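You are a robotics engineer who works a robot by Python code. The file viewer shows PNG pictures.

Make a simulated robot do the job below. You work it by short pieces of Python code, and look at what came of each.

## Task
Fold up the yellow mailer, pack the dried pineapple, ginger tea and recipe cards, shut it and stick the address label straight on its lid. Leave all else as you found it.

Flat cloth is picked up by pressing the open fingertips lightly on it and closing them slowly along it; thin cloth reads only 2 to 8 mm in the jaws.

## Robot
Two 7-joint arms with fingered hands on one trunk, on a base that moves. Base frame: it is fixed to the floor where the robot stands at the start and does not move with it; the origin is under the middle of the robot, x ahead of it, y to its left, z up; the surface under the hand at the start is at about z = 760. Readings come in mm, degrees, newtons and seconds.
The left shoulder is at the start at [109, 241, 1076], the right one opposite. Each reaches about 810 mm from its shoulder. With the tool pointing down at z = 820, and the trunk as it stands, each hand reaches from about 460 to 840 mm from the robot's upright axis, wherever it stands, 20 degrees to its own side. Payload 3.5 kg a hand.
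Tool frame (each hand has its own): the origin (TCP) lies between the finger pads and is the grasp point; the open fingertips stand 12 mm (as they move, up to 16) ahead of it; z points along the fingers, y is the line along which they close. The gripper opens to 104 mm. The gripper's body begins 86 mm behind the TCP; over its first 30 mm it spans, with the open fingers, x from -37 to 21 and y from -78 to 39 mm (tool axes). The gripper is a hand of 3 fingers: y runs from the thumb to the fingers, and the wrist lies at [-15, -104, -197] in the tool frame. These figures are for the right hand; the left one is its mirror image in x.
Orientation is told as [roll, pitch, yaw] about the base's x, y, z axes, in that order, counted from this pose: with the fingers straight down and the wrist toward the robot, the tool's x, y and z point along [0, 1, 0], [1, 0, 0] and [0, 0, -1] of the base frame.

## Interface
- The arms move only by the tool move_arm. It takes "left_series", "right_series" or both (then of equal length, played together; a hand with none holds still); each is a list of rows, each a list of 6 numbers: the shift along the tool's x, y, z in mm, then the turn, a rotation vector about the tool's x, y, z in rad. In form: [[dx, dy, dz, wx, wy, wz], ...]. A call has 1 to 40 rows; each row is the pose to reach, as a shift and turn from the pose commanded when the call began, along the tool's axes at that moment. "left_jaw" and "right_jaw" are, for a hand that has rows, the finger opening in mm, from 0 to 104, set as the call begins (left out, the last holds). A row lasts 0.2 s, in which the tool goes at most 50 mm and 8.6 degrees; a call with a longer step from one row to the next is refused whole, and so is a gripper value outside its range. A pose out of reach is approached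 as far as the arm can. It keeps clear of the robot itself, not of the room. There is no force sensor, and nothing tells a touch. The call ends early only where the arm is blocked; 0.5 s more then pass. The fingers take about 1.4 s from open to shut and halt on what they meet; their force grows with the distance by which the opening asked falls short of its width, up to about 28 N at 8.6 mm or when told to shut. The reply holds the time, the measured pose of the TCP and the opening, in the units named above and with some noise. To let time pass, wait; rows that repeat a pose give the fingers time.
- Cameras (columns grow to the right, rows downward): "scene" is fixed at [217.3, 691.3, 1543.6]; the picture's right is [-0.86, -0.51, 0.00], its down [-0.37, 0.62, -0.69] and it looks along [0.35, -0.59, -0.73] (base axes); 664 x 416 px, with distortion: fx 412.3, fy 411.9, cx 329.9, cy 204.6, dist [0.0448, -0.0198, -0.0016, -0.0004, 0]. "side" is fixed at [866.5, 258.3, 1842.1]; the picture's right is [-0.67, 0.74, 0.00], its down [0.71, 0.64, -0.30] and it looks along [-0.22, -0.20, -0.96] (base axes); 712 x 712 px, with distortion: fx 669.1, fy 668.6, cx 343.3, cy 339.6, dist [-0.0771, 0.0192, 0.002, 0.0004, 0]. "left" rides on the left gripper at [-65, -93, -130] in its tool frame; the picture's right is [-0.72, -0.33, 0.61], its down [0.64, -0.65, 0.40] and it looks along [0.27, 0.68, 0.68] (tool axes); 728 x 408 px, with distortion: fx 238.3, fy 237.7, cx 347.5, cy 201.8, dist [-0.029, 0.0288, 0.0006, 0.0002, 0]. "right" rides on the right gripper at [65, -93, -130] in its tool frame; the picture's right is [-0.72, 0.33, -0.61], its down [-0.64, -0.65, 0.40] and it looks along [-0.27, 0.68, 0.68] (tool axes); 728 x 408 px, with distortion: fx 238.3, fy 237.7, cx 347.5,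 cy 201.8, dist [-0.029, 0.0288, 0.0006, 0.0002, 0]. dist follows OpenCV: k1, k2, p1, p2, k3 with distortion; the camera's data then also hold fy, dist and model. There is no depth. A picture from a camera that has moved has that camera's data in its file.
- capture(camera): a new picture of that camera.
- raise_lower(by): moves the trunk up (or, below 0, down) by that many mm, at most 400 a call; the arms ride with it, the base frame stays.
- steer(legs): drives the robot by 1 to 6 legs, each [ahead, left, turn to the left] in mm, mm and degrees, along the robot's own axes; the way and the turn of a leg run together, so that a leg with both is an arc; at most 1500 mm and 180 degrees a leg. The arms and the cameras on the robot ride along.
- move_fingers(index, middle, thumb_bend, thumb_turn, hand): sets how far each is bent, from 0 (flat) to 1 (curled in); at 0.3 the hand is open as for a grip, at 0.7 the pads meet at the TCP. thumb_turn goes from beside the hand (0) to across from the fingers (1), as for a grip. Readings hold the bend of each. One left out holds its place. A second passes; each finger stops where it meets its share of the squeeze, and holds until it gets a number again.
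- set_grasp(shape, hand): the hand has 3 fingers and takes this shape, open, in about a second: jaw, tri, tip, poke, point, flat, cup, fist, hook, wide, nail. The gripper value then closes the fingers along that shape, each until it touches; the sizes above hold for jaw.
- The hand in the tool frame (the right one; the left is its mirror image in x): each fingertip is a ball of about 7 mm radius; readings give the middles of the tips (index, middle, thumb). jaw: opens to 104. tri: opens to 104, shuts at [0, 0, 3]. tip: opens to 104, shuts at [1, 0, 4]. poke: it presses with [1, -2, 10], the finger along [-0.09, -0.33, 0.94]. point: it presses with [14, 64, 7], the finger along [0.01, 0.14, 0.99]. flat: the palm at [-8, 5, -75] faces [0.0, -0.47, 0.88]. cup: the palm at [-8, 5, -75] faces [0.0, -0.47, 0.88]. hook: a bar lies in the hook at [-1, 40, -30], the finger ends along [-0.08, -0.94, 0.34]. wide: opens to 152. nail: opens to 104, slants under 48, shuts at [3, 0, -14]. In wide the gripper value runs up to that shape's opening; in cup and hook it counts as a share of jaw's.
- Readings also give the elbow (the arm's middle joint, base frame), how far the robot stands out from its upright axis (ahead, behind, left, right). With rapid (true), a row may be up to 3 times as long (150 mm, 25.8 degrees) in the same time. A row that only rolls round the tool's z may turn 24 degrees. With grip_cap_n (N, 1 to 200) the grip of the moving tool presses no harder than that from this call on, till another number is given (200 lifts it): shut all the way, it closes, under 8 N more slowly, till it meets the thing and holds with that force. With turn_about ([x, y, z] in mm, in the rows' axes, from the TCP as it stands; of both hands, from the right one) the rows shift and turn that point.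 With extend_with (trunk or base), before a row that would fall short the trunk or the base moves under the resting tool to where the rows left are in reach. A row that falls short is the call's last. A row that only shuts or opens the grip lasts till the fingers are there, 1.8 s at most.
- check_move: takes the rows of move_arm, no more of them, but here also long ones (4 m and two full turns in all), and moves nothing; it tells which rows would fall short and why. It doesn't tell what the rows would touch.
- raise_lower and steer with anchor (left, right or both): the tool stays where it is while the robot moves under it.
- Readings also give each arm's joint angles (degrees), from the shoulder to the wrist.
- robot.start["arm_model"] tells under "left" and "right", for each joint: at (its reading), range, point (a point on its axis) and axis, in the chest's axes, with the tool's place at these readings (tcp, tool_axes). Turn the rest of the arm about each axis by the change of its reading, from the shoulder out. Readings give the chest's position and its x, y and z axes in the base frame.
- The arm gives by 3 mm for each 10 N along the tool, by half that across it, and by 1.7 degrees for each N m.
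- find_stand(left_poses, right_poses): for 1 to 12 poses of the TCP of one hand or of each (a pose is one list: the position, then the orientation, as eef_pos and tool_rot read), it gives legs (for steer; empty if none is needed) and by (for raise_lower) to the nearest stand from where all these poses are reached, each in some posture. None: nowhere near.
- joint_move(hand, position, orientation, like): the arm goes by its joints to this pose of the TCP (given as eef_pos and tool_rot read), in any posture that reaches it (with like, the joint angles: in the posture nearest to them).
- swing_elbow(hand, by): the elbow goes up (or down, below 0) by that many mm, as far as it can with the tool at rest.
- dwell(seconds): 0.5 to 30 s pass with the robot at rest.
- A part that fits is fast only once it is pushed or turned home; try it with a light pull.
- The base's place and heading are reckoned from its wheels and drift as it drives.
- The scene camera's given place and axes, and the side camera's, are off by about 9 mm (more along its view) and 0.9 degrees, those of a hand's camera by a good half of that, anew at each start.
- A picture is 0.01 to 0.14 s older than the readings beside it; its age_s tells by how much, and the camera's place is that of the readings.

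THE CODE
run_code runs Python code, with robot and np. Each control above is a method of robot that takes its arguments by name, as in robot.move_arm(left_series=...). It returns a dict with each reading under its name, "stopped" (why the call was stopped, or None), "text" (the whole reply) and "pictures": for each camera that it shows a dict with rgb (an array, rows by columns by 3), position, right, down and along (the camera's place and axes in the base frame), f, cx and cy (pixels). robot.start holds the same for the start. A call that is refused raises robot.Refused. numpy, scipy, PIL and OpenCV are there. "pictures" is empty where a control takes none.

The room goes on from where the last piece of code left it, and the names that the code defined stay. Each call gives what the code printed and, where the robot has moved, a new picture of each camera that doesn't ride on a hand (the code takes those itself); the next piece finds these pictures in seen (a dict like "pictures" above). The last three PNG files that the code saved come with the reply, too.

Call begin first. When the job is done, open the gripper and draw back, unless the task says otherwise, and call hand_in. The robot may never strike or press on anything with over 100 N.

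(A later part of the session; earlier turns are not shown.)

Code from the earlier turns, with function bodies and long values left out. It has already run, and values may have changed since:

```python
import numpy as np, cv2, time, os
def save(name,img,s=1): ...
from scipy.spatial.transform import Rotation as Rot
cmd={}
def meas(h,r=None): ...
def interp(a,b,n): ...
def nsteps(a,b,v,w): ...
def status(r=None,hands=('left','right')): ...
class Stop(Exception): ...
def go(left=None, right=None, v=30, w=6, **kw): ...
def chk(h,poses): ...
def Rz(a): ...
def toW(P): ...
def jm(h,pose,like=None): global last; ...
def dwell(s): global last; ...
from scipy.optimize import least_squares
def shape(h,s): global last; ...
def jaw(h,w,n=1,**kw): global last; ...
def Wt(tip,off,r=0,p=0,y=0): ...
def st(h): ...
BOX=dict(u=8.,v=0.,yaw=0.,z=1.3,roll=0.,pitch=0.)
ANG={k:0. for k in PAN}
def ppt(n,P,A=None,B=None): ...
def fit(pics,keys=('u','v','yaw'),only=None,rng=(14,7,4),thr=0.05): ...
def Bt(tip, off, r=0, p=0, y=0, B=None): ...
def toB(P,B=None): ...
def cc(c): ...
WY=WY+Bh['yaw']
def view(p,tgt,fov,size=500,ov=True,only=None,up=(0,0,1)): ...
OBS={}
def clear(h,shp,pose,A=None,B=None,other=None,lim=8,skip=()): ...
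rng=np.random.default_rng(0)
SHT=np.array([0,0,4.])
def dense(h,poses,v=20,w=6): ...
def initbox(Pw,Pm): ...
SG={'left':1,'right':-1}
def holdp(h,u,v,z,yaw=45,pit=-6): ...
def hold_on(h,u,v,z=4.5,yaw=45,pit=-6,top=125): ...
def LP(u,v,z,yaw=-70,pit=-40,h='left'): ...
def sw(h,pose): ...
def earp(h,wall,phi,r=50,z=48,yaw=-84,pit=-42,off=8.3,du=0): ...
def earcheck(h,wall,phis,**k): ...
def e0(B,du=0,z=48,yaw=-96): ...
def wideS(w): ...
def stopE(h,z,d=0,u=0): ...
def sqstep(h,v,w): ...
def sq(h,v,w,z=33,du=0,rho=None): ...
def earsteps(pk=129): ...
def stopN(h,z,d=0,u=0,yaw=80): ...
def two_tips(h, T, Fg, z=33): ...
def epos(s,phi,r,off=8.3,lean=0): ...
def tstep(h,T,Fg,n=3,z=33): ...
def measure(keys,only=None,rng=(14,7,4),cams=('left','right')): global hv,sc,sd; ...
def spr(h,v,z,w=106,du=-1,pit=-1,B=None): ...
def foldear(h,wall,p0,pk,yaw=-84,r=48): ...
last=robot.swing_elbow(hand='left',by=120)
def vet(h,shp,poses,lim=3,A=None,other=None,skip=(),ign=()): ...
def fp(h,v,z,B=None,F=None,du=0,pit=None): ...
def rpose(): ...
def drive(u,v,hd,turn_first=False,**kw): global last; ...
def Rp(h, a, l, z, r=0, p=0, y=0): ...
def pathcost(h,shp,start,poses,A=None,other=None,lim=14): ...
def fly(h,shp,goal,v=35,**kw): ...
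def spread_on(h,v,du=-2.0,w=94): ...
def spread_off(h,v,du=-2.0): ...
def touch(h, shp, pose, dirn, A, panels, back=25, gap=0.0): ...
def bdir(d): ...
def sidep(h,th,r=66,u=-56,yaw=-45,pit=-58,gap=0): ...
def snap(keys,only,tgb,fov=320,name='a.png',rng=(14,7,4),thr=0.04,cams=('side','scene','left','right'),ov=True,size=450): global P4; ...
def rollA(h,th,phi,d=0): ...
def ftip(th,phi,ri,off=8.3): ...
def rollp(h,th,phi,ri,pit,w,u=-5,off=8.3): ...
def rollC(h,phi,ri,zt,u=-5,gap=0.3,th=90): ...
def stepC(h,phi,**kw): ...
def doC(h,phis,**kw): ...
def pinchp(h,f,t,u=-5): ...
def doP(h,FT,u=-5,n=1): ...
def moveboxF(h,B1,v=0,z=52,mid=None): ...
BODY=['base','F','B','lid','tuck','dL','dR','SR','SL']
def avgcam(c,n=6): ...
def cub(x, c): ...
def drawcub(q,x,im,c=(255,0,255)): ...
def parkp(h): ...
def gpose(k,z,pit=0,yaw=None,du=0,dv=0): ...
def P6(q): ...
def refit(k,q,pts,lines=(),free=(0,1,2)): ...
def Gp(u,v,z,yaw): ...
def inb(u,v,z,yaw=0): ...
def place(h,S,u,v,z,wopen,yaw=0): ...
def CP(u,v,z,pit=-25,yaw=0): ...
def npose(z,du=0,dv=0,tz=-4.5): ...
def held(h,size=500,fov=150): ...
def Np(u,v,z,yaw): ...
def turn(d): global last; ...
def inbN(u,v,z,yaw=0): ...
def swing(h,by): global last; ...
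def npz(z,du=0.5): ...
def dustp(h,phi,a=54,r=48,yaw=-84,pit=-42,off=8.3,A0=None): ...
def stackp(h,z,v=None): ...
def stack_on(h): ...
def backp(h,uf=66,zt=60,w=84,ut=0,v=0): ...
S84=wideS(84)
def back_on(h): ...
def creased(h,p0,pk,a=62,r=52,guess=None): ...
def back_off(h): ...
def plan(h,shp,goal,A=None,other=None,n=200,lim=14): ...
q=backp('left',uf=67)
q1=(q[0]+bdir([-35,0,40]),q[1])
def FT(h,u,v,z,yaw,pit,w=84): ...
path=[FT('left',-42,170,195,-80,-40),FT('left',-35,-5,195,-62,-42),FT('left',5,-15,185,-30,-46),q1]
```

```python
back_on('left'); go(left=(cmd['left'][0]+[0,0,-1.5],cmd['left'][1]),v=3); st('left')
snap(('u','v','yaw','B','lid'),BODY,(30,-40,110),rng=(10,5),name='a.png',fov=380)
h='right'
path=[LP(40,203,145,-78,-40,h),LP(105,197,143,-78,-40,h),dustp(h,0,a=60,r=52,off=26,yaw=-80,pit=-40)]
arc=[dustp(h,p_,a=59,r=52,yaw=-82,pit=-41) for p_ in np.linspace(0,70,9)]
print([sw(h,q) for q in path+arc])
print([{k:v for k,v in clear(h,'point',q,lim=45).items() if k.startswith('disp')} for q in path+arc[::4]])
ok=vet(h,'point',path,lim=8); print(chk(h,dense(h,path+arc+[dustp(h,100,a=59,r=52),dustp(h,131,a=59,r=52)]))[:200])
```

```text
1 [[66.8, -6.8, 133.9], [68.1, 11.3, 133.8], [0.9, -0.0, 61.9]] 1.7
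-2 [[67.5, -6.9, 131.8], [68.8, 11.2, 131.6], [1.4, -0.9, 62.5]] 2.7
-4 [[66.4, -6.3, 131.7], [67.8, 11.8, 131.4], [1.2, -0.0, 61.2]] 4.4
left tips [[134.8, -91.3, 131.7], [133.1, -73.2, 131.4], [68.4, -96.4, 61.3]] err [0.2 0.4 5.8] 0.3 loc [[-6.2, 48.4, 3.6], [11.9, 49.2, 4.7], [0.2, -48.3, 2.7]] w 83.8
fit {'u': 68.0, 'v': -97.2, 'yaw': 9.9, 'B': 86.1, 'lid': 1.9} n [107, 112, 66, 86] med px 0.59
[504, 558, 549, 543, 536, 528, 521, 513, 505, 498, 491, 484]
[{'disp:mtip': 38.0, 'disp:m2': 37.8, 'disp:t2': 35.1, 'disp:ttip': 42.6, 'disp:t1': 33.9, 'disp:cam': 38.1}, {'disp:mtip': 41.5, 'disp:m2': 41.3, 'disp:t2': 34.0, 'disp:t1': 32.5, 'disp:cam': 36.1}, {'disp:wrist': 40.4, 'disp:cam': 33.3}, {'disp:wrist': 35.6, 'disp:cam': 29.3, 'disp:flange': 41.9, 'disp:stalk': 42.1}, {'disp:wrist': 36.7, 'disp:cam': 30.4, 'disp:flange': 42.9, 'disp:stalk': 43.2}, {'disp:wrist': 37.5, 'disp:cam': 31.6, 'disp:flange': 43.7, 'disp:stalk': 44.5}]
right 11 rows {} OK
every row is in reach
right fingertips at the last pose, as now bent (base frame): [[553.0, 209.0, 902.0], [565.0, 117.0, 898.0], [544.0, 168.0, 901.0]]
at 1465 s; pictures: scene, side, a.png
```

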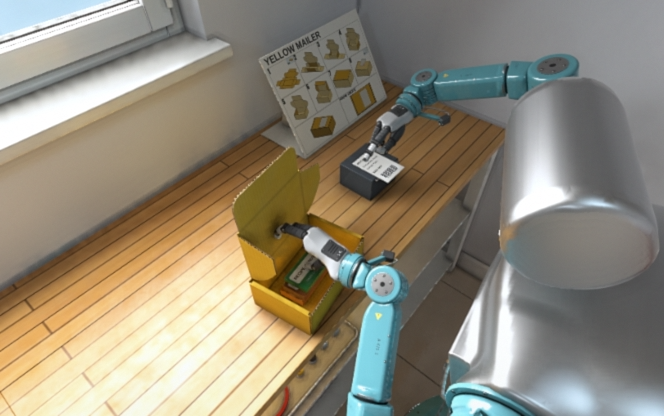

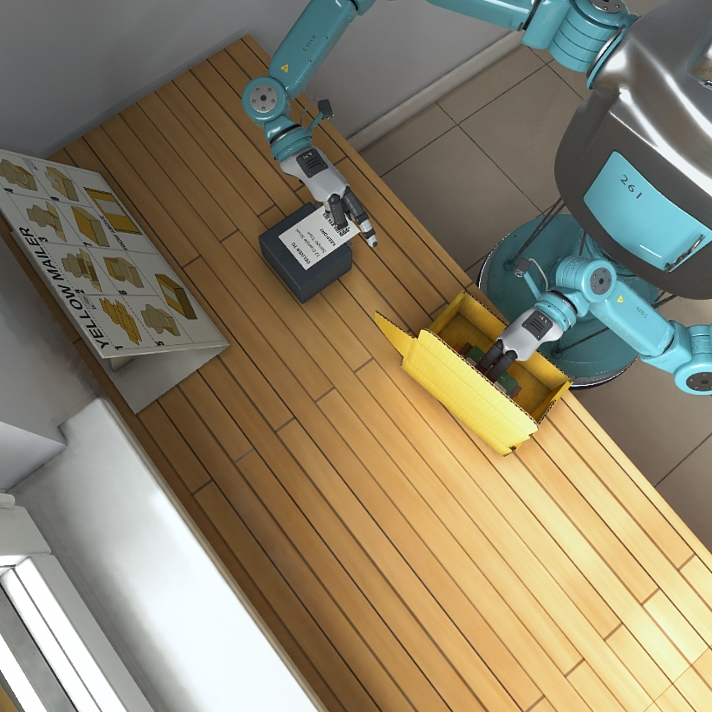

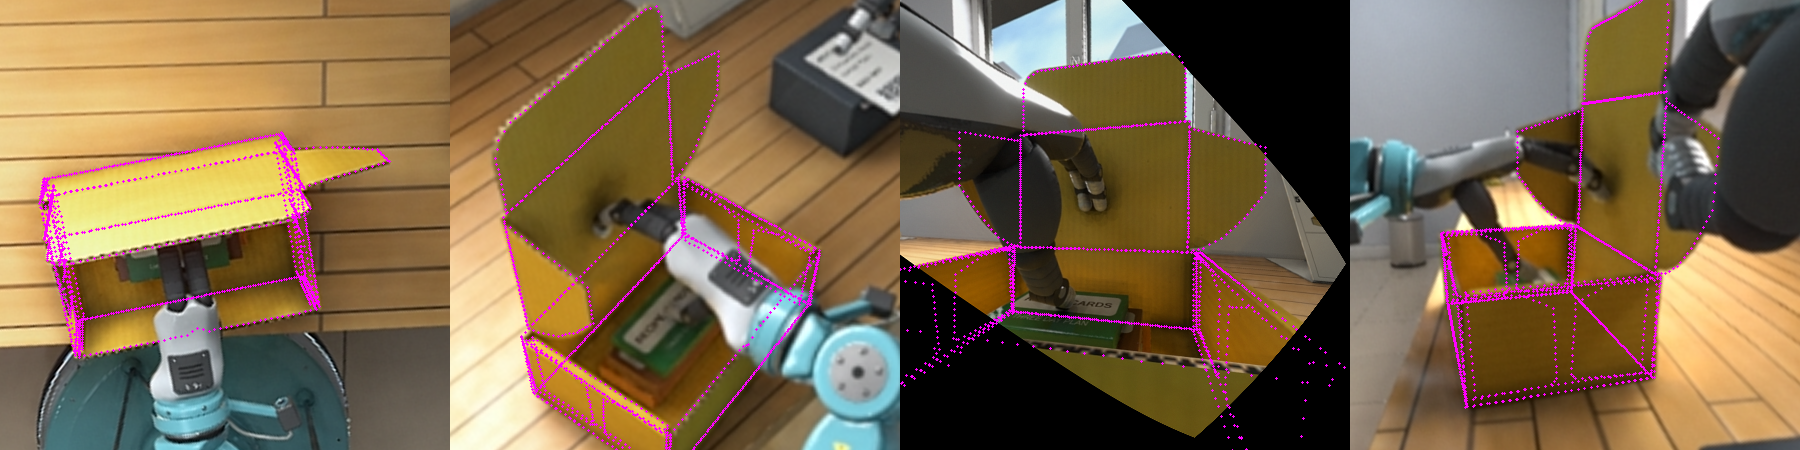

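```python
if ok:
    go(right=path,v=18); st(h)
    go(right=arc,v=6)
    creased(h,78,126,a=59,guess=89); st('left')
```

```text
right tips [[196.5, -225.1, 142.3], [219.2, -315.3, 140.1], [192.2, -267.0, 141.6]] err [-1.6  2.3  0.6] 0.2 loc [[12.8, 63.5, -0.6], [-10.3, -6.8, -57.0], [16.9, 31.0, -27.1]] w 95.8
fit {'dR': 127.0} n [2, 4, 14, 8] med px 0.49
fit {'u': 68.8, 'v': -98.9, 'yaw': 10.7, 'B': 83.2, 'lid': 6.1} n [65, 60, 43, 62] med px 0.46
fit {'dR': 89.4} n [8, 24, 17, 8] med px 0.71
left tips [[132.9, -92.1, 130.8], [131.3, -74.1, 130.5], [63.0, -98.9, 61.4]] err [-1.7 -0.4  5. ] 0.3 loc [[-6.2, 48.4, 3.6], [11.9, 49.2, 4.7], [-1.0, -50.1, -0.4]] w 81.4
at 1479 s; pictures: scene, side, a.png
```

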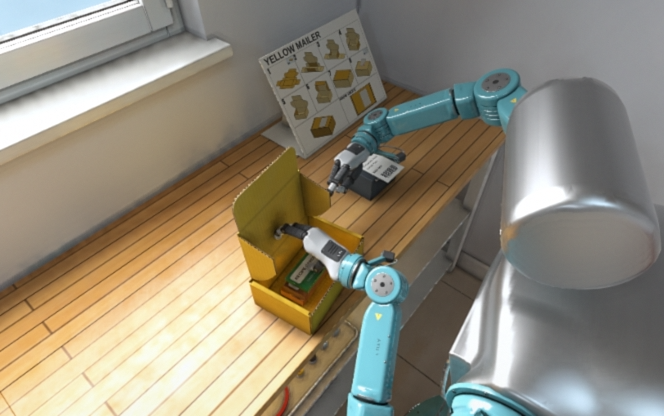

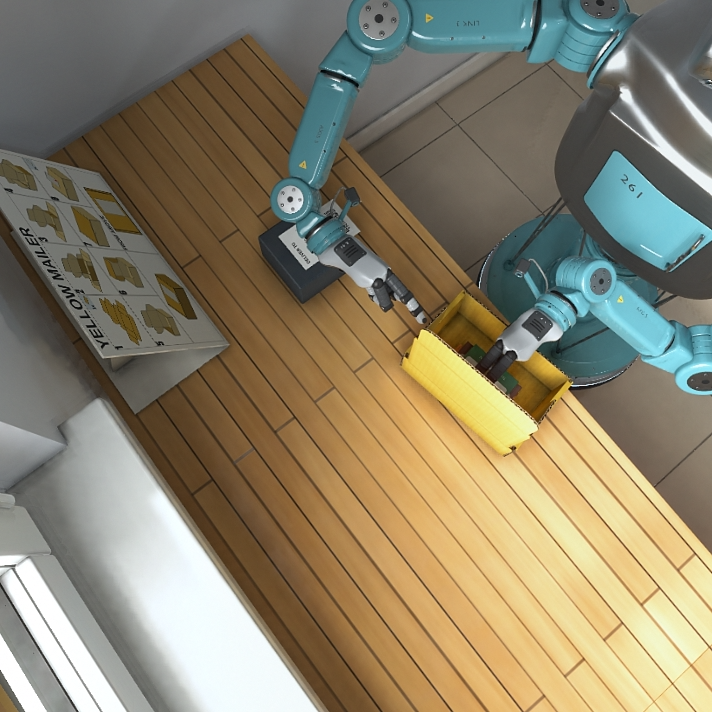

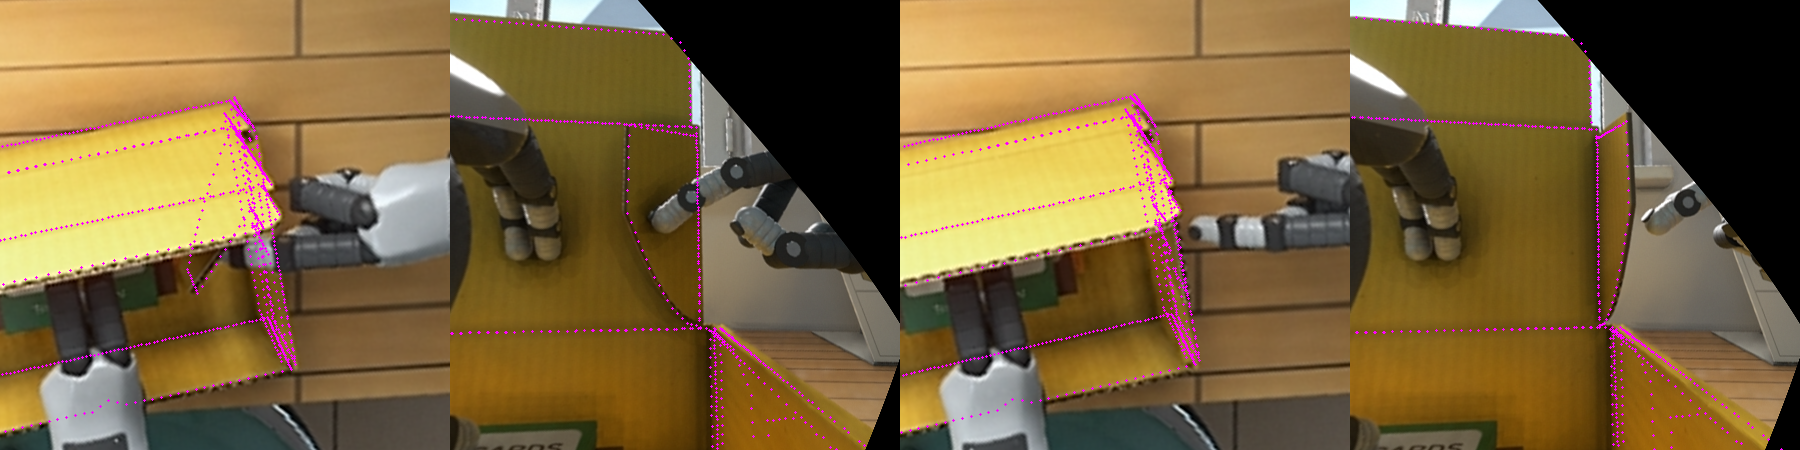

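```python
creased(h,78,130.5,a=59,guess=92)
go(right=[LP(10,190,150,-80,-40,'right'),LP(-60,260,210,-60,-33,'right')],v=22)
back_off('left')
path=[FT('left',5,-15,185,-30,-46),FT('left',-35,-5,195,-62,-42),FT('left',-42,170,195,-80,-40),FT('left',-20,260,195,-80,-38)]
if vet('left',S84,path,lim=15): go(left=path,v=28)
shape('left','point'); shape('right','jaw'); dwell(1); jaw('right',44); dwell(1); status()
sd=cc('side'); sc=cc('scene'); hv=[cc('left'),cc('right')]
fit([sd,sc]+hv,keys=('u','v','yaw','F','B','lid','tuck','dL','dR'),only=BODY,rng=(8,4))
tg=toW(ppt('base',[(20,0,130)])[0])
save('b.png',np.hstack([view(sd,tg,380,450,up=Rz(WY)@[1,0,0])]+[view(p,tg,380,450) for p in [sc]+hv]))
```

```text
fit {'dR': 133.4} n [5, 5, 14, 1] med px 0.97
fit {'u': 68.7, 'v': -98.9, 'yaw': 10.8, 'B': 83.4, 'lid': 5.8} n [64, 63, 43, 63] med px 0.5
fit {'dR': 97.1} n [2, 21, 18, 2] med px 0.68
left 26 rows {} OK
left [491.2, 576.6, 927.9] [0.1, -38.2, -80.3] w 0.0 err [ 0.3 -0.2 -0.4] 0.2 q [51.6, 83.2, -42.7, 100.3, 159.1, -61.9, -87.0]
right [445.1, -34.2, 936.2] [0.0, -33.0, 59.9] w 44.0 err [ 0.2  0.5 -0. ] 0.1 q [128.9, 97.1, -117.6, 110.6, -28.2, 51.0, 104.2]
t 1502.8 stopped None
fit {'u': 67.0, 'v': -98.0, 'yaw': 10.7, 'F': 86.4, 'B': 83.6, 'lid': 5.2, 'tuck': -0.6, 'dL': 90.2, 'dR': 93.3} n [83, 113, 79, 101] med px 0.57
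at 1503 s; pictures: scene, side, a.png, b.png
```

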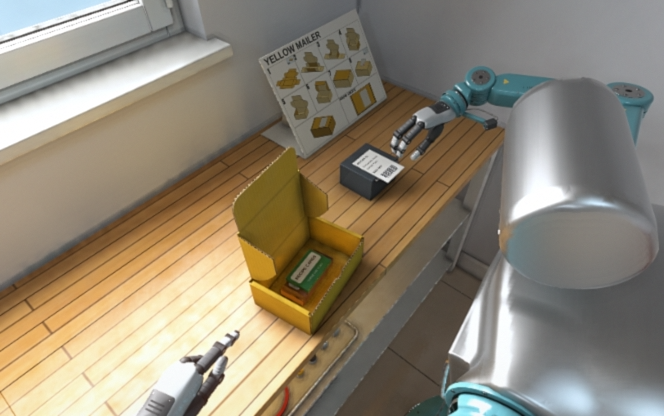

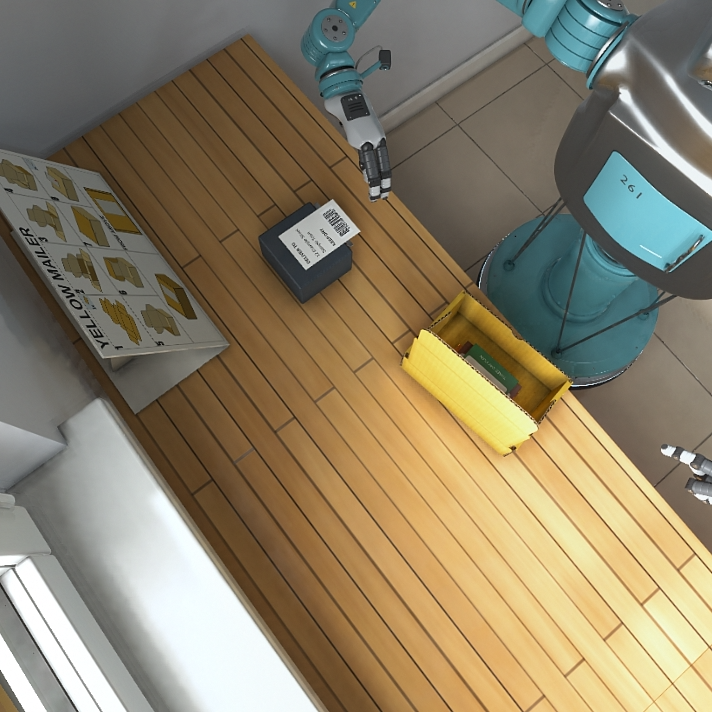

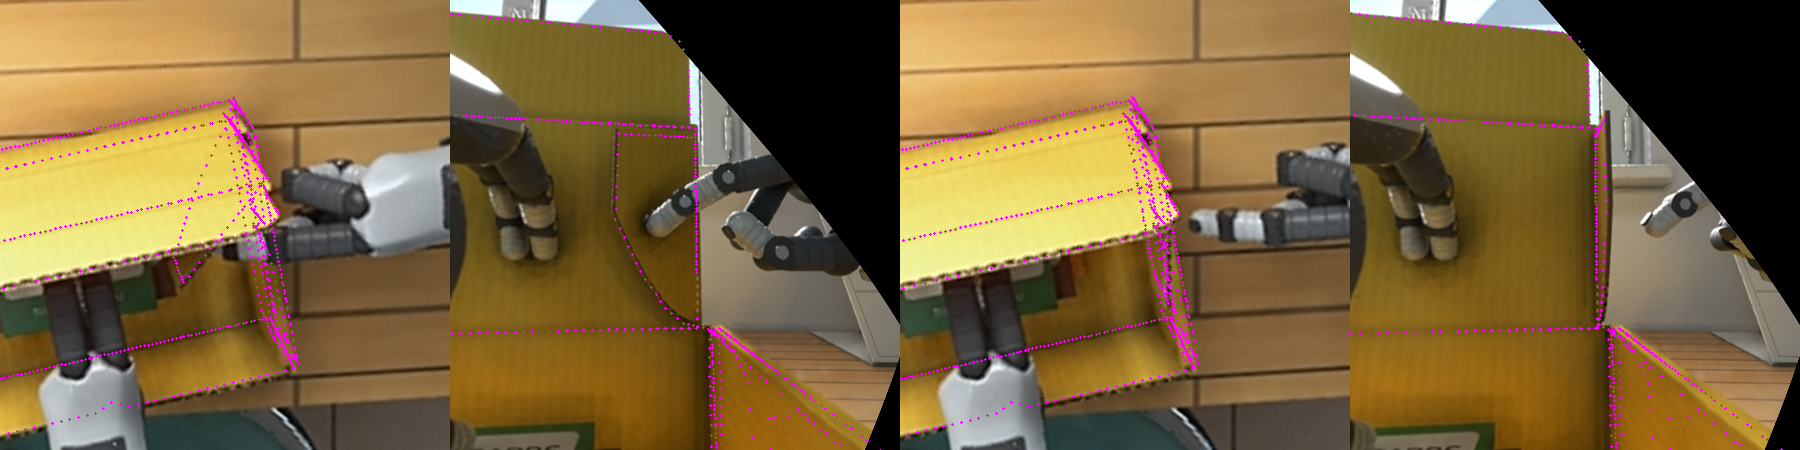

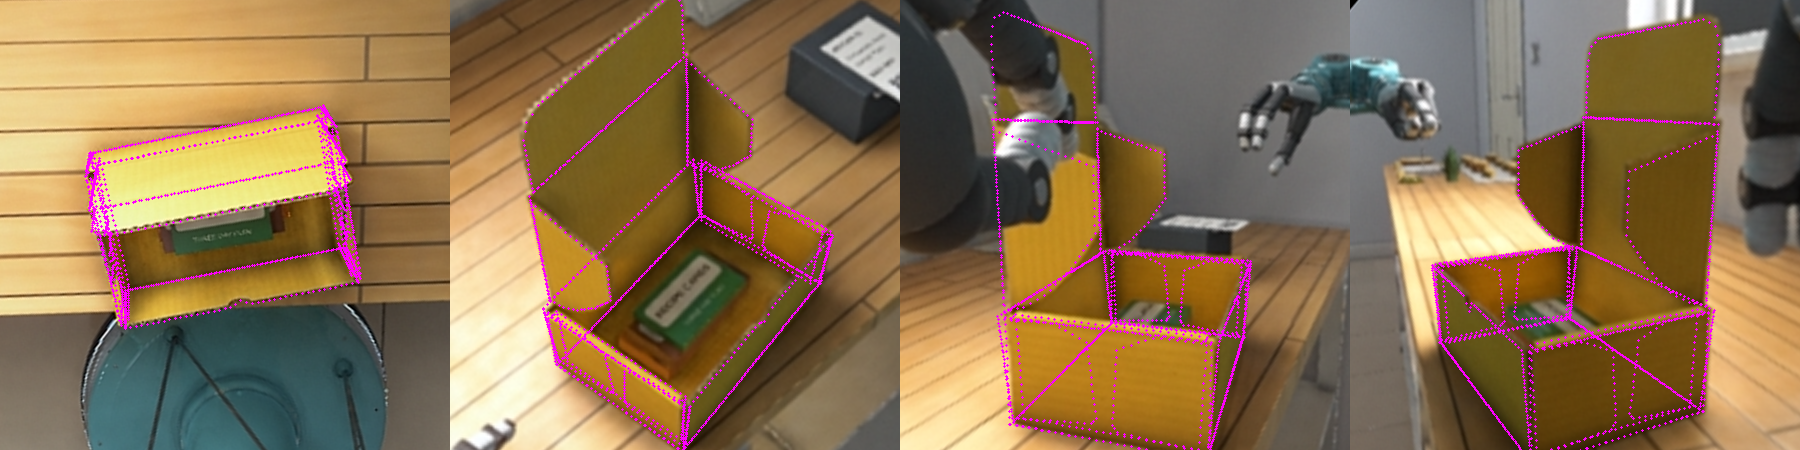

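```python
h='right'; S44=wideS(44)
q=Wt((10,-470,330),SHT,0,-20,35); print(sw(h,q))
fly(h,S44,q,lim=25); jm(h,Wt((20,-460,335),SHT,0,-20,30),like=[70,50,-50,110,70,-75,30]); status()
def tuckp(al,tau,pit,r=58,v=-20,B=None,lift=0):
    A=dict(ANG); 
    if B is not None: A['B']=B
    A['lid']=al+90-A['B']; A['tuck']=tau
    P=toB(ppt('tuck',[[288+r,v,0]],A)[0]); return Bt(P+[0,0,lift],SHT,0,pit,0),A
al0=ANG['B']+ANG['lid']-90
TK=[(al0,0,1),(3,8,-14),(6,18,-26),(8,30,-38),(8,45,-52),(8,60,-64),(7,75,-74),(6,88,-82),(5,100,-88)]
for al,tau,pit in TK:
    q,A=tuckp(al,tau,pit); print(al,tau,sw(h,q),np.round(toB(q[0])),clear(h,wideS(2),q,A,lim=12,skip=('itip','mtip','ttip')))
q0=tuckp(al0,0,1,lift=45)[0]; print(sw(h,q0))
```

```text
315
plan right 1 legs, cost 6 min clear 25
left [491.2, 576.6, 928.0] [0.1, -38.2, -80.3] w 0.0 err [ 0.3 -0.2 -0.3] 0.2 q [51.7, 83.4, -42.5, 100.6, 159.3, -61.9, -86.9]
right [401.4, -69.4, 1099.3] [-0.1, -19.9, 19.0] w 44.0 err [-0.8 -0.7  0.5] 0.2 q [79.4, 113.5, -31.5, 128.2, 117.7, -53.0, 3.7]
t 1509.1 stopped None
-1.2046547902069875 0 465 [ 84. -20. 280.] {'tuck:t2': 8.9, 'tuck:m2': 12.0, 'tuck:i2': 1.0}
3 8 394 [ 61. -20. 278.] {'tuck:t2': 9.7, 'tuck:m2': 11.3, 'tuck:i2': 0.3}
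6 18 339 [ 40. -20. 274.] {'tuck:t2': 9.4, 'tuck:m2': 11.6, 'tuck:i2': 0.6}
8 30 296 [ 23. -20. 265.] {'tuck:t2': 8.9, 'tuck:i2': 1.1}
8 45 272 [ 11. -20. 254.] {'tuck:t2': 8.6, 'tuck:i2': 1.3}
8 60 275 [  3. -20. 240.] {'tuck:t2': 7.8, 'tuck:i2': 2.0}
7 75 297 [  2. -20. 226.] {'tuck:t2': 6.7, 'tuck:i2': 2.9}
6 88 324 [  4. -20. 214.] {'tuck:t2': 5.7, 'tuck:i2': 3.8}
5 100 351 [  8. -20. 202.] {'tuck:t2': 4.5, 'tuck:i2': 4.8}
483
at 1509 s; pictures: scene, side
```

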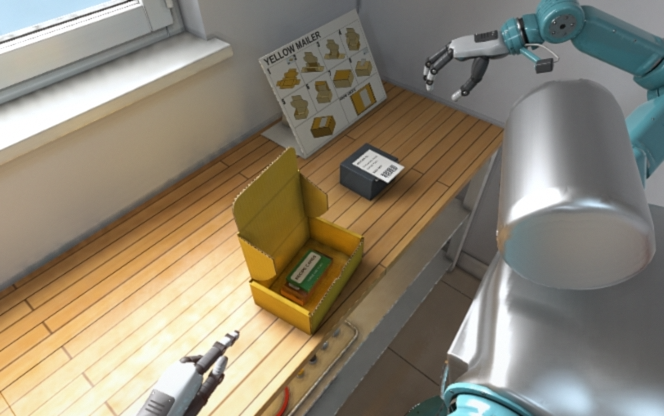

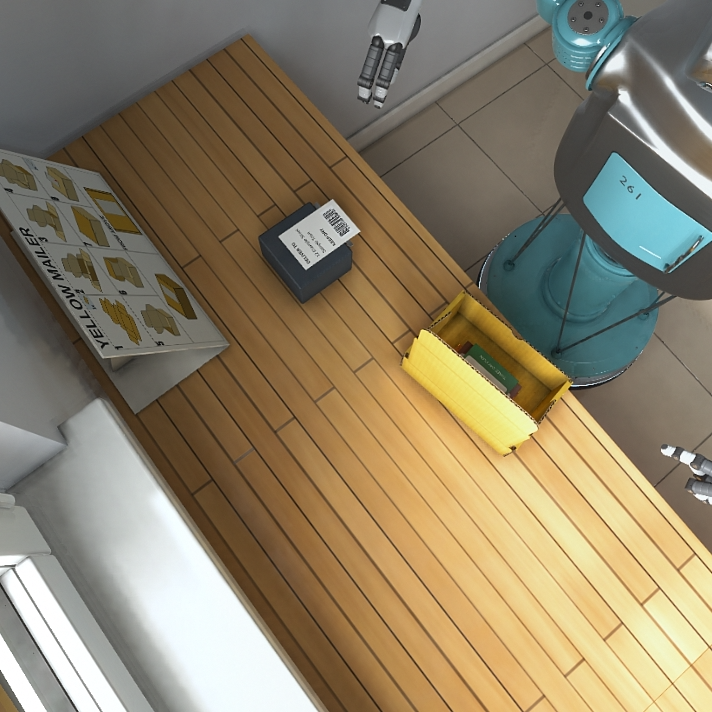

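```python
import inspect
snap(None,None,(40,0,130),fov=450,name='a.png',size=480)
save('b.png',np.hstack([cv2.resize(P4['scene']['rgb'],None,fx=1.7,fy=1.7),]))
save('c.png',P4['side']['rgb'])
status()
```

```text
left [491.2, 576.6, 928.0] [0.1, -38.2, -80.3] w 0.0 err [ 0.3 -0.2 -0.3] 0.2 q [51.7, 83.4, -42.5, 100.6, 159.3, -61.9, -86.9]
right [401.4, -69.4, 1099.3] [-0.1, -19.9, 19.0] w 44.0 err [-0.8 -0.7  0.5] 0.2 q [79.4, 113.5, -31.5, 128.2, 117.7, -53.0, 3.7]
t 1509.1 stopped None
at 1509 s; pictures: a.png, b.png, c.png
```

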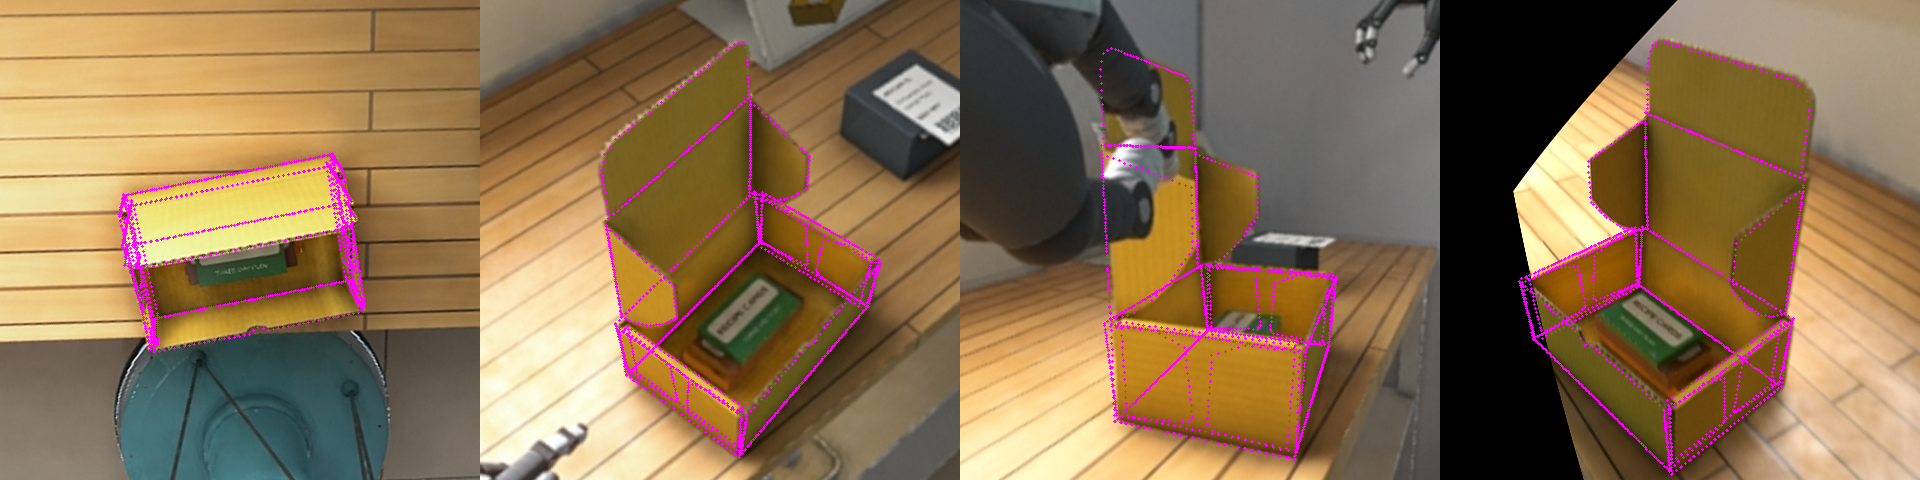

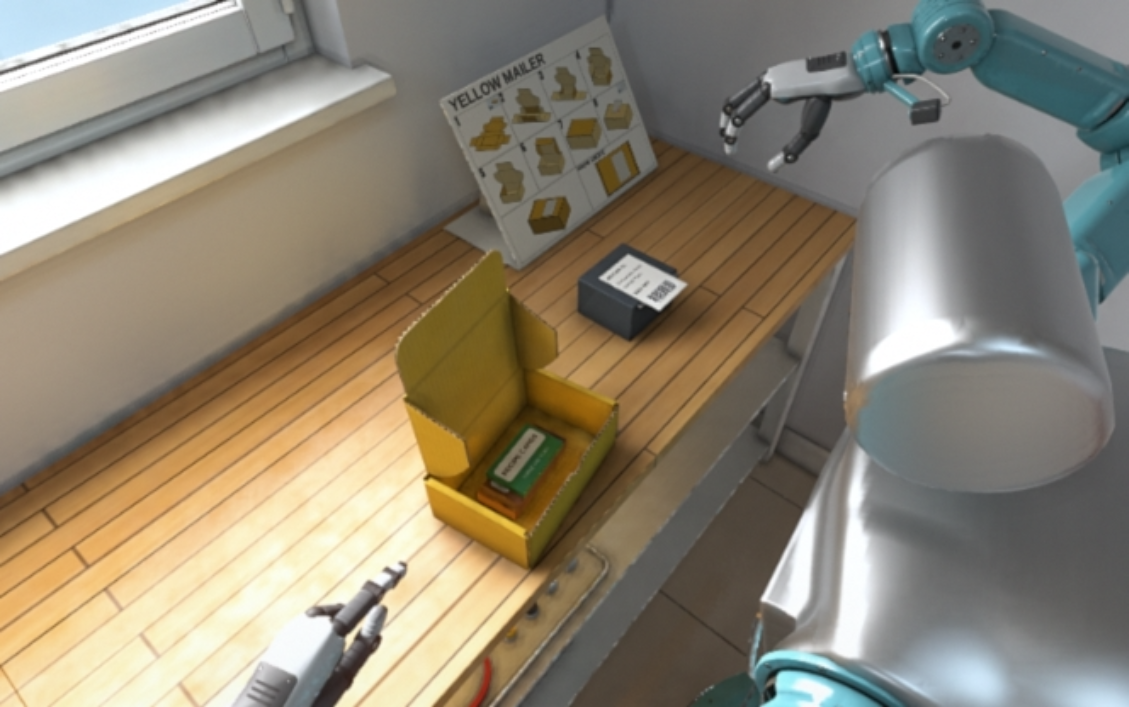

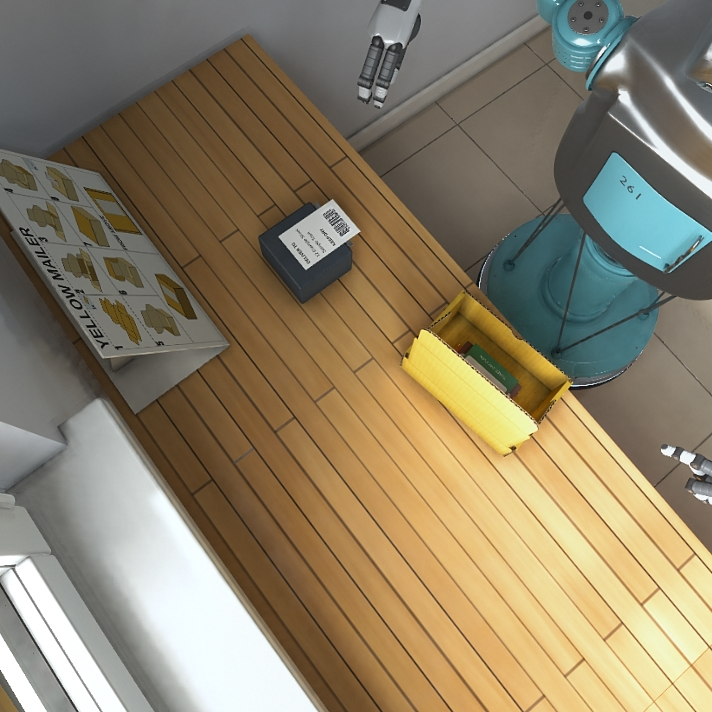

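```python
al0=TK[0][0]
for v in (-20,0,20):
    print('v',v)
    for al,tau,pit in TK:
        q,A=tuckp(al,tau,pit,v=v)
        print(round(al,1),tau,pit,np.round(toB(q[0])),sw('right',q),clear('right',wideS(3),q,A,lim=4))
print(last['chest position'],last['chest axes'])
```

```text
v -20
-1.2 0 1 [ 84. -20. 280.] 465 {'tuck:mtip': 0.2, 'tuck:itip': -0.8, 'tuck:ttip': 0.9, 'tuck:i2': 1.5}
3 8 -14 [ 61. -20. 278.] 394 {'tuck:mtip': 0.2, 'tuck:itip': -0.8, 'tuck:ttip': 0.9, 'tuck:i2': 0.8}
6 18 -26 [ 40. -20. 274.] 339 {'tuck:mtip': 0.2, 'tuck:itip': -0.8, 'tuck:ttip': 0.9, 'tuck:i2': 1.0}
8 30 -38 [ 23. -20. 265.] 296 {'tuck:mtip': 0.2, 'tuck:itip': -0.8, 'tuck:ttip': 0.9, 'tuck:i2': 1.5}
8 45 -52 [ 11. -20. 254.] 272 {'tuck:mtip': 0.2, 'tuck:itip': -0.8, 'tuck:ttip': 0.9, 'tuck:i2': 1.8}
8 60 -64 [  3. -20. 240.] 275 {'tuck:mtip': 0.2, 'tuck:itip': -0.8, 'tuck:ttip': 0.8, 'tuck:i2': 2.5}
7 75 -74 [  2. -20. 226.] 297 {'tuck:mtip': 0.1, 'tuck:itip': -0.9, 'tuck:ttip': 0.6, 'tuck:i2': 3.4}
6 88 -82 [  4. -20. 214.] 324 {'tuck:mtip': 0.0, 'tuck:itip': -1.0, 'tuck:ttip': 0.5}
5 100 -88 [  8. -20. 202.] 351 {'tuck:mtip': -0.2, 'tuck:itip': -1.1, 'tuck:ttip': 0.2}
v 0
-1.2 0 1 [ 84.  -0. 280.] 473 {'tuck:mtip': 0.2, 'tuck:itip': -0.8, 'tuck:ttip': 0.9, 'tuck:i2': 1.5}
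3 8 -14 [ 61.   0. 278.] 403 {'tuck:mtip': 0.2, 'tuck:itip': -0.8, 'tuck:ttip': 0.9, 'tuck:i2': 0.8}
6 18 -26 [ 40.  -0. 274.] 350 {'tuck:mtip': 0.2, 'tuck:itip': -0.8, 'tuck:ttip': 0.9, 'tuck:i2': 1.0}
8 30 -38 [ 23.   0. 265.] 309 {'tuck:mtip': 0.2, 'tuck:itip': -0.8, 'tuck:ttip': 0.9, 'tuck:i2': 1.5}
8 45 -52 [ 11.  -0. 254.] 286 {'tuck:mtip': 0.2, 'tuck:itip': -0.8, 'tuck:ttip': 0.9, 'tuck:i2': 1.8}
8 60 -64 [  3.   0. 240.] 289 {'tuck:mtip': 0.2, 'tuck:itip': -0.8, 'tuck:ttip': 0.8, 'tuck:i2': 2.5}
7 75 -74 [  2.  -0. 226.] 309 {'tuck:mtip': 0.1, 'tuck:itip': -0.9, 'tuck:ttip': 0.6, 'tuck:i2': 3.4}
6 88 -82 [  4.  -0. 214.] 336 {'tuck:mtip': 0.0, 'tuck:itip': -1.0, 'tuck:ttip': 0.5}
5 100 -88 [  8.  -0. 202.] 362 {'tuck:mtip': -0.2, 'tuck:itip': -1.1, 'tuck:ttip': 0.2}
v 20
-1.2 0 1 [ 84.  20. 280.] 482 {'tuck:mtip': 0.2, 'tuck:itip': -0.8, 'tuck:ttip': 0.9, 'tuck:i2': 1.5}
3 8 -14 [ 61.  20. 278.] 413 {'tuck:mtip': 0.2, 'tuck:itip': -0.8, 'tuck:ttip': 0.9, 'tuck:i2': 0.8}
6 18 -26 [ 40.  20. 274.] 362 {'tuck:mtip': 0.2, 'tuck:itip': -0.8, 'tuck:ttip': 0.9, 'tuck:i2': 1.0}
8 30 -38 [ 23.  20. 265.] 322 {'tuck:mtip': 0.2, 'tuck:itip': -0.8, 'tuck:ttip': 0.9, 'tuck:i2': 1.5}
8 45 -52 [ 11.  20. 254.] 300 {'tuck:mtip': 0.2, 'tuck:itip': -0.8, 'tuck:ttip': 0.9, 'tuck:i2': 1.8}
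8 60 -64 [  3.  20. 240.] 303 {'tuck:mtip': 0.2, 'tuck:itip': -0.8, 'tuck:ttip': 0.8, 'tuck:i2': 2.5}
7 75 -74 [  2.  20. 226.] 322 {'tuck:mtip': 0.1, 'tuck:itip': -0.9, 'tuck:ttip': 0.6, 'tuck:i2': 3.4}
6 88 -82 [  4.  20. 214.] 348 {'tuck:mtip': 0.0, 'tuck:itip': -1.0, 'tuck:ttip': 0.5}
5 100 -88 [  8.  20. 202.] 373 {'tuck:mtip': -0.2, 'tuck:itip': -1.1, 'tuck:ttip': 0.2}
[99.1, 307.3, 1077.3] [[0.966, -0.0554, -0.2525], [0.0572, 0.9984, 0.0], [0.2521, -0.0145, 0.9676]]
at 1509 s; pictures: none, as the robot has not moved
```

```python
q,A=tuckp(al0,0,1,v=0,lift=45)
oth=('point',cmd['left'])
p=plan('right',S44,q,other=oth,lim=14)
path=p+[tuckp(al,tau,pit,v=0)[0] for al,tau,pit in TK]
L=dense('right',path,v=30,w=8); print(len(L))
L2=[L[int(round(i))] for i in np.linspace(0,len(L)-1,40)]
print(chk('right',L2))
```

```text
plan right 1 legs, cost 14 min clear 14
30
right hand would fall short: row 37, 38, 39, 40 (row 37: joint 2, 6 at its end (1 is at the shoulder); short by 9.0 mm and 5.0 degrees; another posture of the arm reaches the last pose; with extend_with the robot looks for a place from which the rows are in reach)
right fingertips at the last pose, as now bent (base frame): [[531.0, 284.0, 991.0], [531.0, 267.0, 991.0], [528.0, 278.0, 932.0]]
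at 1509 s; pictures: scene, side
```

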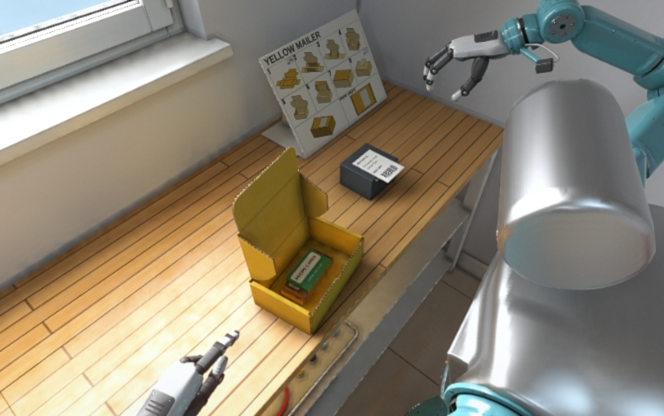

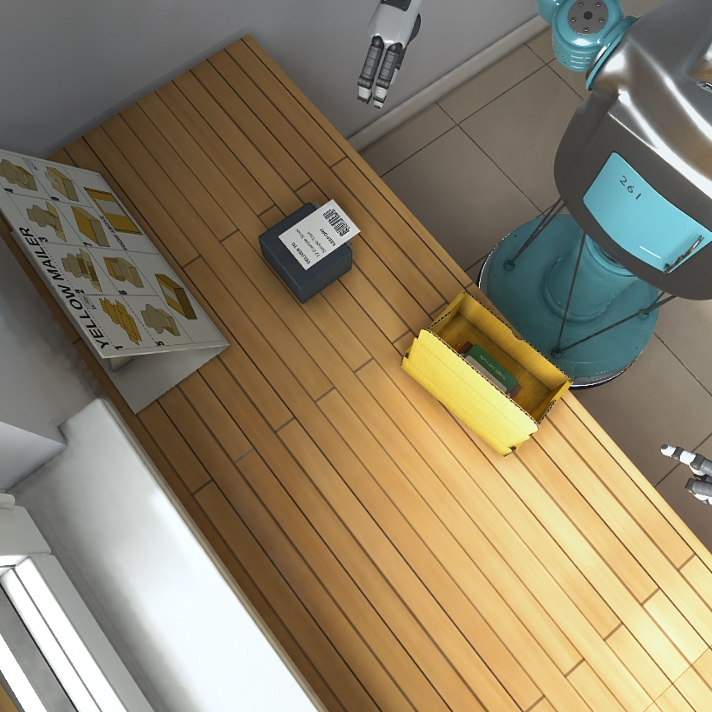

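```python
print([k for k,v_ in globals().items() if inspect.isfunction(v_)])
print(robot.start['arm_model']['right'])
print(last['text'])
```

```text
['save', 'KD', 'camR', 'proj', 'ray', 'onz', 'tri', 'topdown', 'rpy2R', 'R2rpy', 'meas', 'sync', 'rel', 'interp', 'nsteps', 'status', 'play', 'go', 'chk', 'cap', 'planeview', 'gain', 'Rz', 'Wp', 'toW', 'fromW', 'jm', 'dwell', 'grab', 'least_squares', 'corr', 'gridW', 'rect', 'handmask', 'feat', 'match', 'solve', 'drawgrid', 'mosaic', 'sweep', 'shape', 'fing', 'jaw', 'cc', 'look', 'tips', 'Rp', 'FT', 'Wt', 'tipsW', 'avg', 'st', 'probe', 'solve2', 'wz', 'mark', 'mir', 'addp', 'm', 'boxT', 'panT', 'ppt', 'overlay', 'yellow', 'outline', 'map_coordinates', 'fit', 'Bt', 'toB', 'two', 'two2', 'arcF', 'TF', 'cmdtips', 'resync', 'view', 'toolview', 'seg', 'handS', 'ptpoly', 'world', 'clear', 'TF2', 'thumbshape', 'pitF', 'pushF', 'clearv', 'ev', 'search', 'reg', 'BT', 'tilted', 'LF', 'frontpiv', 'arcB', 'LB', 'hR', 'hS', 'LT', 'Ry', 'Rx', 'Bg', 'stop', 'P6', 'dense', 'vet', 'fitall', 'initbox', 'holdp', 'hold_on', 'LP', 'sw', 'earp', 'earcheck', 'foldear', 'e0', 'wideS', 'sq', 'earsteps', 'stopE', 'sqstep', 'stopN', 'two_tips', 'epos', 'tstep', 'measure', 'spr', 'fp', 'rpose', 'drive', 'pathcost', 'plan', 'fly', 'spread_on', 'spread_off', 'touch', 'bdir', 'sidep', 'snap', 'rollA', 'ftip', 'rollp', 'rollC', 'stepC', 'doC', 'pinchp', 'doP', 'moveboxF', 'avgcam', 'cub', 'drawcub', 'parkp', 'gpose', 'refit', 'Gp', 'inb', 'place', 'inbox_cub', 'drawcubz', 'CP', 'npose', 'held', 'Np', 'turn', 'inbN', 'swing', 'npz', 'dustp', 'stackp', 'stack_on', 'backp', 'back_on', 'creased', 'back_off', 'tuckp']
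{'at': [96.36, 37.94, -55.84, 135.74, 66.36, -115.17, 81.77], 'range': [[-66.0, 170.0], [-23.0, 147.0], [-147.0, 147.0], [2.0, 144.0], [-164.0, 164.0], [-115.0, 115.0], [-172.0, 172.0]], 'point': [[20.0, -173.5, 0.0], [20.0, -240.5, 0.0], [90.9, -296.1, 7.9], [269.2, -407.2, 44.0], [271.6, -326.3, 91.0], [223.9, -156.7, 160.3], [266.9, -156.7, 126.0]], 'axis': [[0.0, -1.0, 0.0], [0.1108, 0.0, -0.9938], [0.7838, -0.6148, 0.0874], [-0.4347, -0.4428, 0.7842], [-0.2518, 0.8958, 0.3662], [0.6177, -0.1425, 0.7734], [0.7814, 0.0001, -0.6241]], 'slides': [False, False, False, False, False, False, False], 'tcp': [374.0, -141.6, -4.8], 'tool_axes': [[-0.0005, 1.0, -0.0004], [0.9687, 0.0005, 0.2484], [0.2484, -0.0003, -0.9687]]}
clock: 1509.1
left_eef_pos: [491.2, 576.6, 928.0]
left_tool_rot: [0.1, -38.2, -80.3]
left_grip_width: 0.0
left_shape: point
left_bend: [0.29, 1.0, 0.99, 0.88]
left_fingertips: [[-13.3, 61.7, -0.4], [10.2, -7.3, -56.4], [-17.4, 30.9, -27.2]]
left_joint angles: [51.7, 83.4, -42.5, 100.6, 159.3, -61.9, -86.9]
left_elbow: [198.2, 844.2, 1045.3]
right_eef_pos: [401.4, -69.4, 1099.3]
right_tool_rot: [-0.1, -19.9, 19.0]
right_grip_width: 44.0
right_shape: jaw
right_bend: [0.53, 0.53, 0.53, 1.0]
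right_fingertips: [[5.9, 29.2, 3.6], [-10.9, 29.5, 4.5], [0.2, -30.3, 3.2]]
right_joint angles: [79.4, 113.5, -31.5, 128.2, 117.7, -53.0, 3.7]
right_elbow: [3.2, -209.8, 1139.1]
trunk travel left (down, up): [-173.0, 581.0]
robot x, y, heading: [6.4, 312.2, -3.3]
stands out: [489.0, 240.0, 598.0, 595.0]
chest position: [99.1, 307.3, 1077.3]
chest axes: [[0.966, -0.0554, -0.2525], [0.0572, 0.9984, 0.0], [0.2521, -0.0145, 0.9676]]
at 1509 s; pictures: none, as the robot has not moved
```

```python
AM=robot.start['arm_model']
def fk(h,q,C=None,Ax=None):
    M=AM[h]; T=np.eye(4); J=[]
    for i in range(7):
        a=np.array(M['axis'][i]); a=a/np.linalg.norm(a); p=np.array(M['point'][i])
        J.append((T[:3,:3]@p+T[:3,3],T[:3,:3]@a))
        Ti=np.eye(4); Ti[:3,:3]=Rot.from_rotvec(a*np.radians(q[i]-M['at'][i])).as_matrix(); Ti[:3,3]=p-Ti[:3,:3]@p
        T=T@Ti
    C=np.array(last['chest position']) if C is None else C; Ax=np.array(last['chest axes']) if Ax is None else Ax
    p=T[:3,:3]@M['tcp']+T[:3,3]; R=T[:3,:3]@np.array(M['tool_axes']).T
    return C+Ax.T@p,Ax.T@R,[(C+Ax.T@a,Ax.T@b) for a,b in J]
p,R,J=fk('right',last['right_joint angles']); print(p,meas('right')[0],np.round(R-meas('right')[1],3),J[3][0])
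def ik(h,pose,q0,C=None,wq=0.002):
    rg=np.array(AM[h]['range']); mid=rg.mean(1); hw=(rg[:,1]-rg[:,0])/2
    def res(q):
        p,R,_=fk(h,q,C); return np.r_[p-pose[0],Rot.from_matrix(R@pose[1].T).as_rotvec()*200,((q-mid)/hw)**3*0.5,(q-q0)*wq]
    s=least_squares(res,np.clip(q0,rg[:,0]+1,rg[:,1]-1),bounds=(rg[:,0],rg[:,1])); return s.x,np.linalg.norm(s.fun[:6])
for q0 in ([9,47,19,120,106,-66,-46],[60,45,-40,110,50,-70,70],last['right_joint angles']):
    q=np.array(q0,float); print('start',q0)
    for al,tau,pit in TK:
        q,e=ik('right',tuckp(al,tau,pit,v=0)[0],q); print(tau,np.round(q),round(e,1),np.round(toW(fk('right',q)[2][3][0])))
```

```text
[ 401.43263445  -69.20024871 1098.86531067] [ 401.4  -69.4 1099.3] [[-0.    -0.     0.001]
 [-0.    -0.001  0.002]
 [ 0.002  0.002  0.001]] [   2.73791541 -211.19503864 1139.78277016]
start [9, 47, 19, 120, 106, -66, -46]
0 [123.  12. -83.  83.  73. -89.  68.] 0.0 [ -13. -380.  411.]
8 [128.  17. -91. 104.  62. -86.  86.] 0.0 [ -21. -409.  430.]
18 [129.  18. -95. 118.  49. -90.  99.] 0.0 [ -22. -414.  432.]
30 [ 128.   16. -101.  128.   35.  -99.  110.] 0.0 [ -19. -402.  428.]
45 [ 54.   1. -57. 133. -37. -95.  39.] 0.0 [-100. -339.   88.]
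60 [ 41.   4. -59. 132. -55. -76.  44.] 0.0 [-155. -362.   46.]
75 [ 36.   9. -62. 127. -70. -66.  58.] 0.0 [-176. -390.   35.]
88 [ 34.  12. -64. 121. -84. -62.  73.] 0.0 [-182. -406.   34.]
100 [ 35.  14. -66. 115. -94. -63.  84.] 0.0 [-176. -414.   37.]
start [60, 45, -40, 110, 50, -70, 70]
0 [125.  12. -86.  83.  75. -87.  68.] 0.0 [ -15. -381.  419.]
8 [128.  17. -91. 104.  63. -86.  86.] 0.0 [ -21. -409.  431.]
18 [129.  18. -95. 118.  49. -90.  99.] 0.0 [ -22. -414.  432.]
30 [ 128.   16. -101.  128.   35.  -99.  110.] 0.0 [ -19. -402.  428.]
45 [ 54.   1. -57. 133. -37. -95.  39.] 0.0 [-100. -339.   88.]
60 [ 41.   4. -59. 132. -55. -76.  44.] 0.0 [-155. -362.   46.]
75 [ 36.   9. -62. 127. -70. -66.  58.] 0.0 [-176. -390.   35.]
88 [ 34.  12. -64. 121. -84. -62.  73.] 0.0 [-182. -406.   34.]
100 [ 35.  14. -66. 115. -94. -63.  84.] 0.0 [-176. -414.   37.]
start [79.4, 113.5, -31.5, 128.2, 117.7, -53.0, 3.7]
0 [-54. 147.  90. 106.  74. -69.  74.] 74.8 [ -32. -490.  410.]
8 [-54. 147.  90. 117.  59. -73.  85.] 56.7 [ -32. -490.  408.]
18 [-57. 147.  90. 127.  44. -80.  93.] 49.7 [ -27. -490.  395.]
30 [-65. 147.  90. 135.  25. -88.  96.] 49.4 [ -19. -489.  362.]
45 [-66. 147.  80. 141.   4. -92. 102.] 54.8 [ -17. -489.  351.]
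60 [-66. 147.  68. 143. -15. -95. 106.] 65.3 [ -17. -490.  345.]
75 [-66. 147.  58. 141. -29. -96. 109.] 77.4 [ -17. -492.  341.]
88 [-66. 147.  52. 139. -40. -96. 111.] 89.2 [ -17. -494.  338.]
100 [-66. 147.  48. 136. -47. -96. 113.] 99.7 [ -18. -495.  336.]
at 1509 s; pictures: none, as the robot has not moved
```

```python
go(right=p if isinstance(p,list) else plan('right',S44,tuckp(al0,0,1,v=0,lift=45)[0],other=oth,lim=14),v=35,w=7)
status()
print(toW(np.array(last['right_elbow'])))
path=[tuckp(al,tau,pit,v=0)[0] for al,tau,pit in TK]
L=dense('right',path,v=20,w=5); print(len(L)); print(chk('right',L))
```

```text
plan right 1 legs, cost 14 min clear 14
left [489.7, 576.1, 929.1] [0.0, -38.1, -80.4] w 0.0 err [-1.2 -0.7  0.8] 0.3 q [53.6, 82.3, -46.5, 99.1, 159.2, -61.8, -88.4]
right [600.8, 277.3, 1084.9] [-0.2, 1.0, -0.1] w 44.0 err [-1.3 -0.7  0.1] 0.2 q [123.3, 9.5, -78.4, 77.4, 72.9, -93.2, 62.9]
t 1513.2 stopped None
[ -22.29408731 -368.90724625  430.2       ]
24
every row is in reach
right fingertips at the last pose, as now bent (base frame): [[531.0, 284.0, 991.0], [531.0, 267.0, 991.0], [528.0, 278.0, 932.0]]
at 1513 s; pictures: scene, side
```

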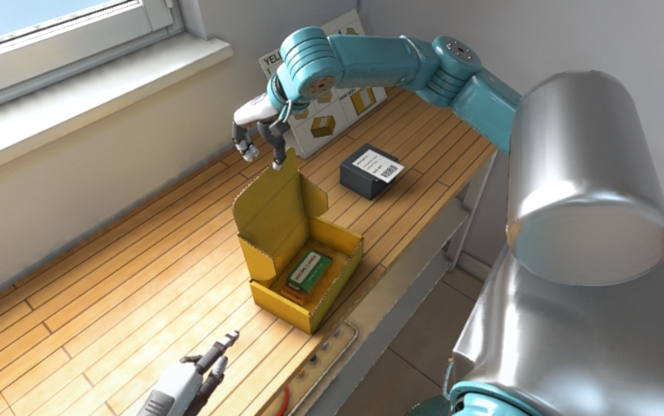

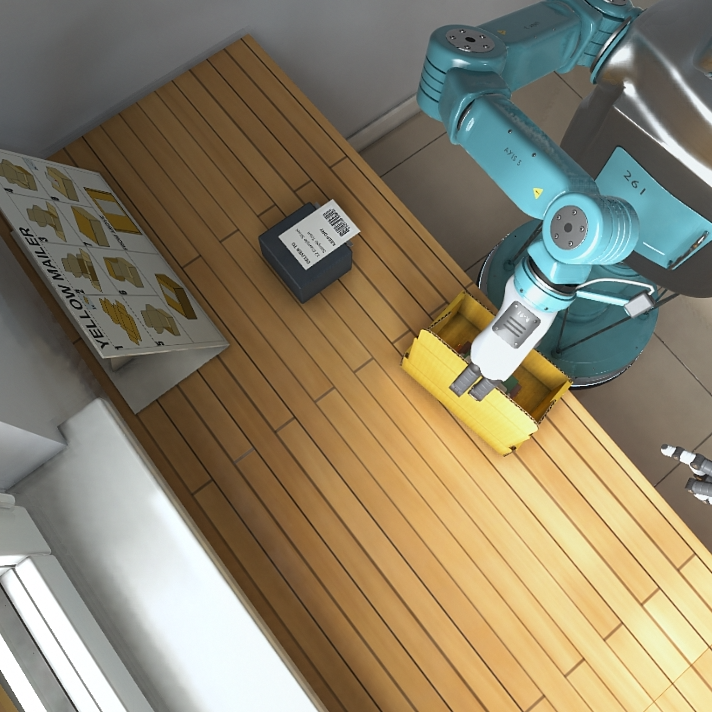

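```python
snap(['lid','tuck'],['lid','tuck'],(80,0,260),fov=300,name='a.png',size=480)
q,A=tuckp(al0,0,1,v=0)
print(toB(ppt('tuck',[[288+58,0,0]])[0]),toB(q[0]))
```

```text
fit {'lid': 5.6, 'tuck': -2.6} n [35, 35, 21, 30] med px 0.61
[8.50283681e+01 2.06890836e-14 2.75697905e+02] [ 8.40311559e+01 -6.56630859e-14  2.79763962e+02]
at 1513 s; pictures: a.png
```

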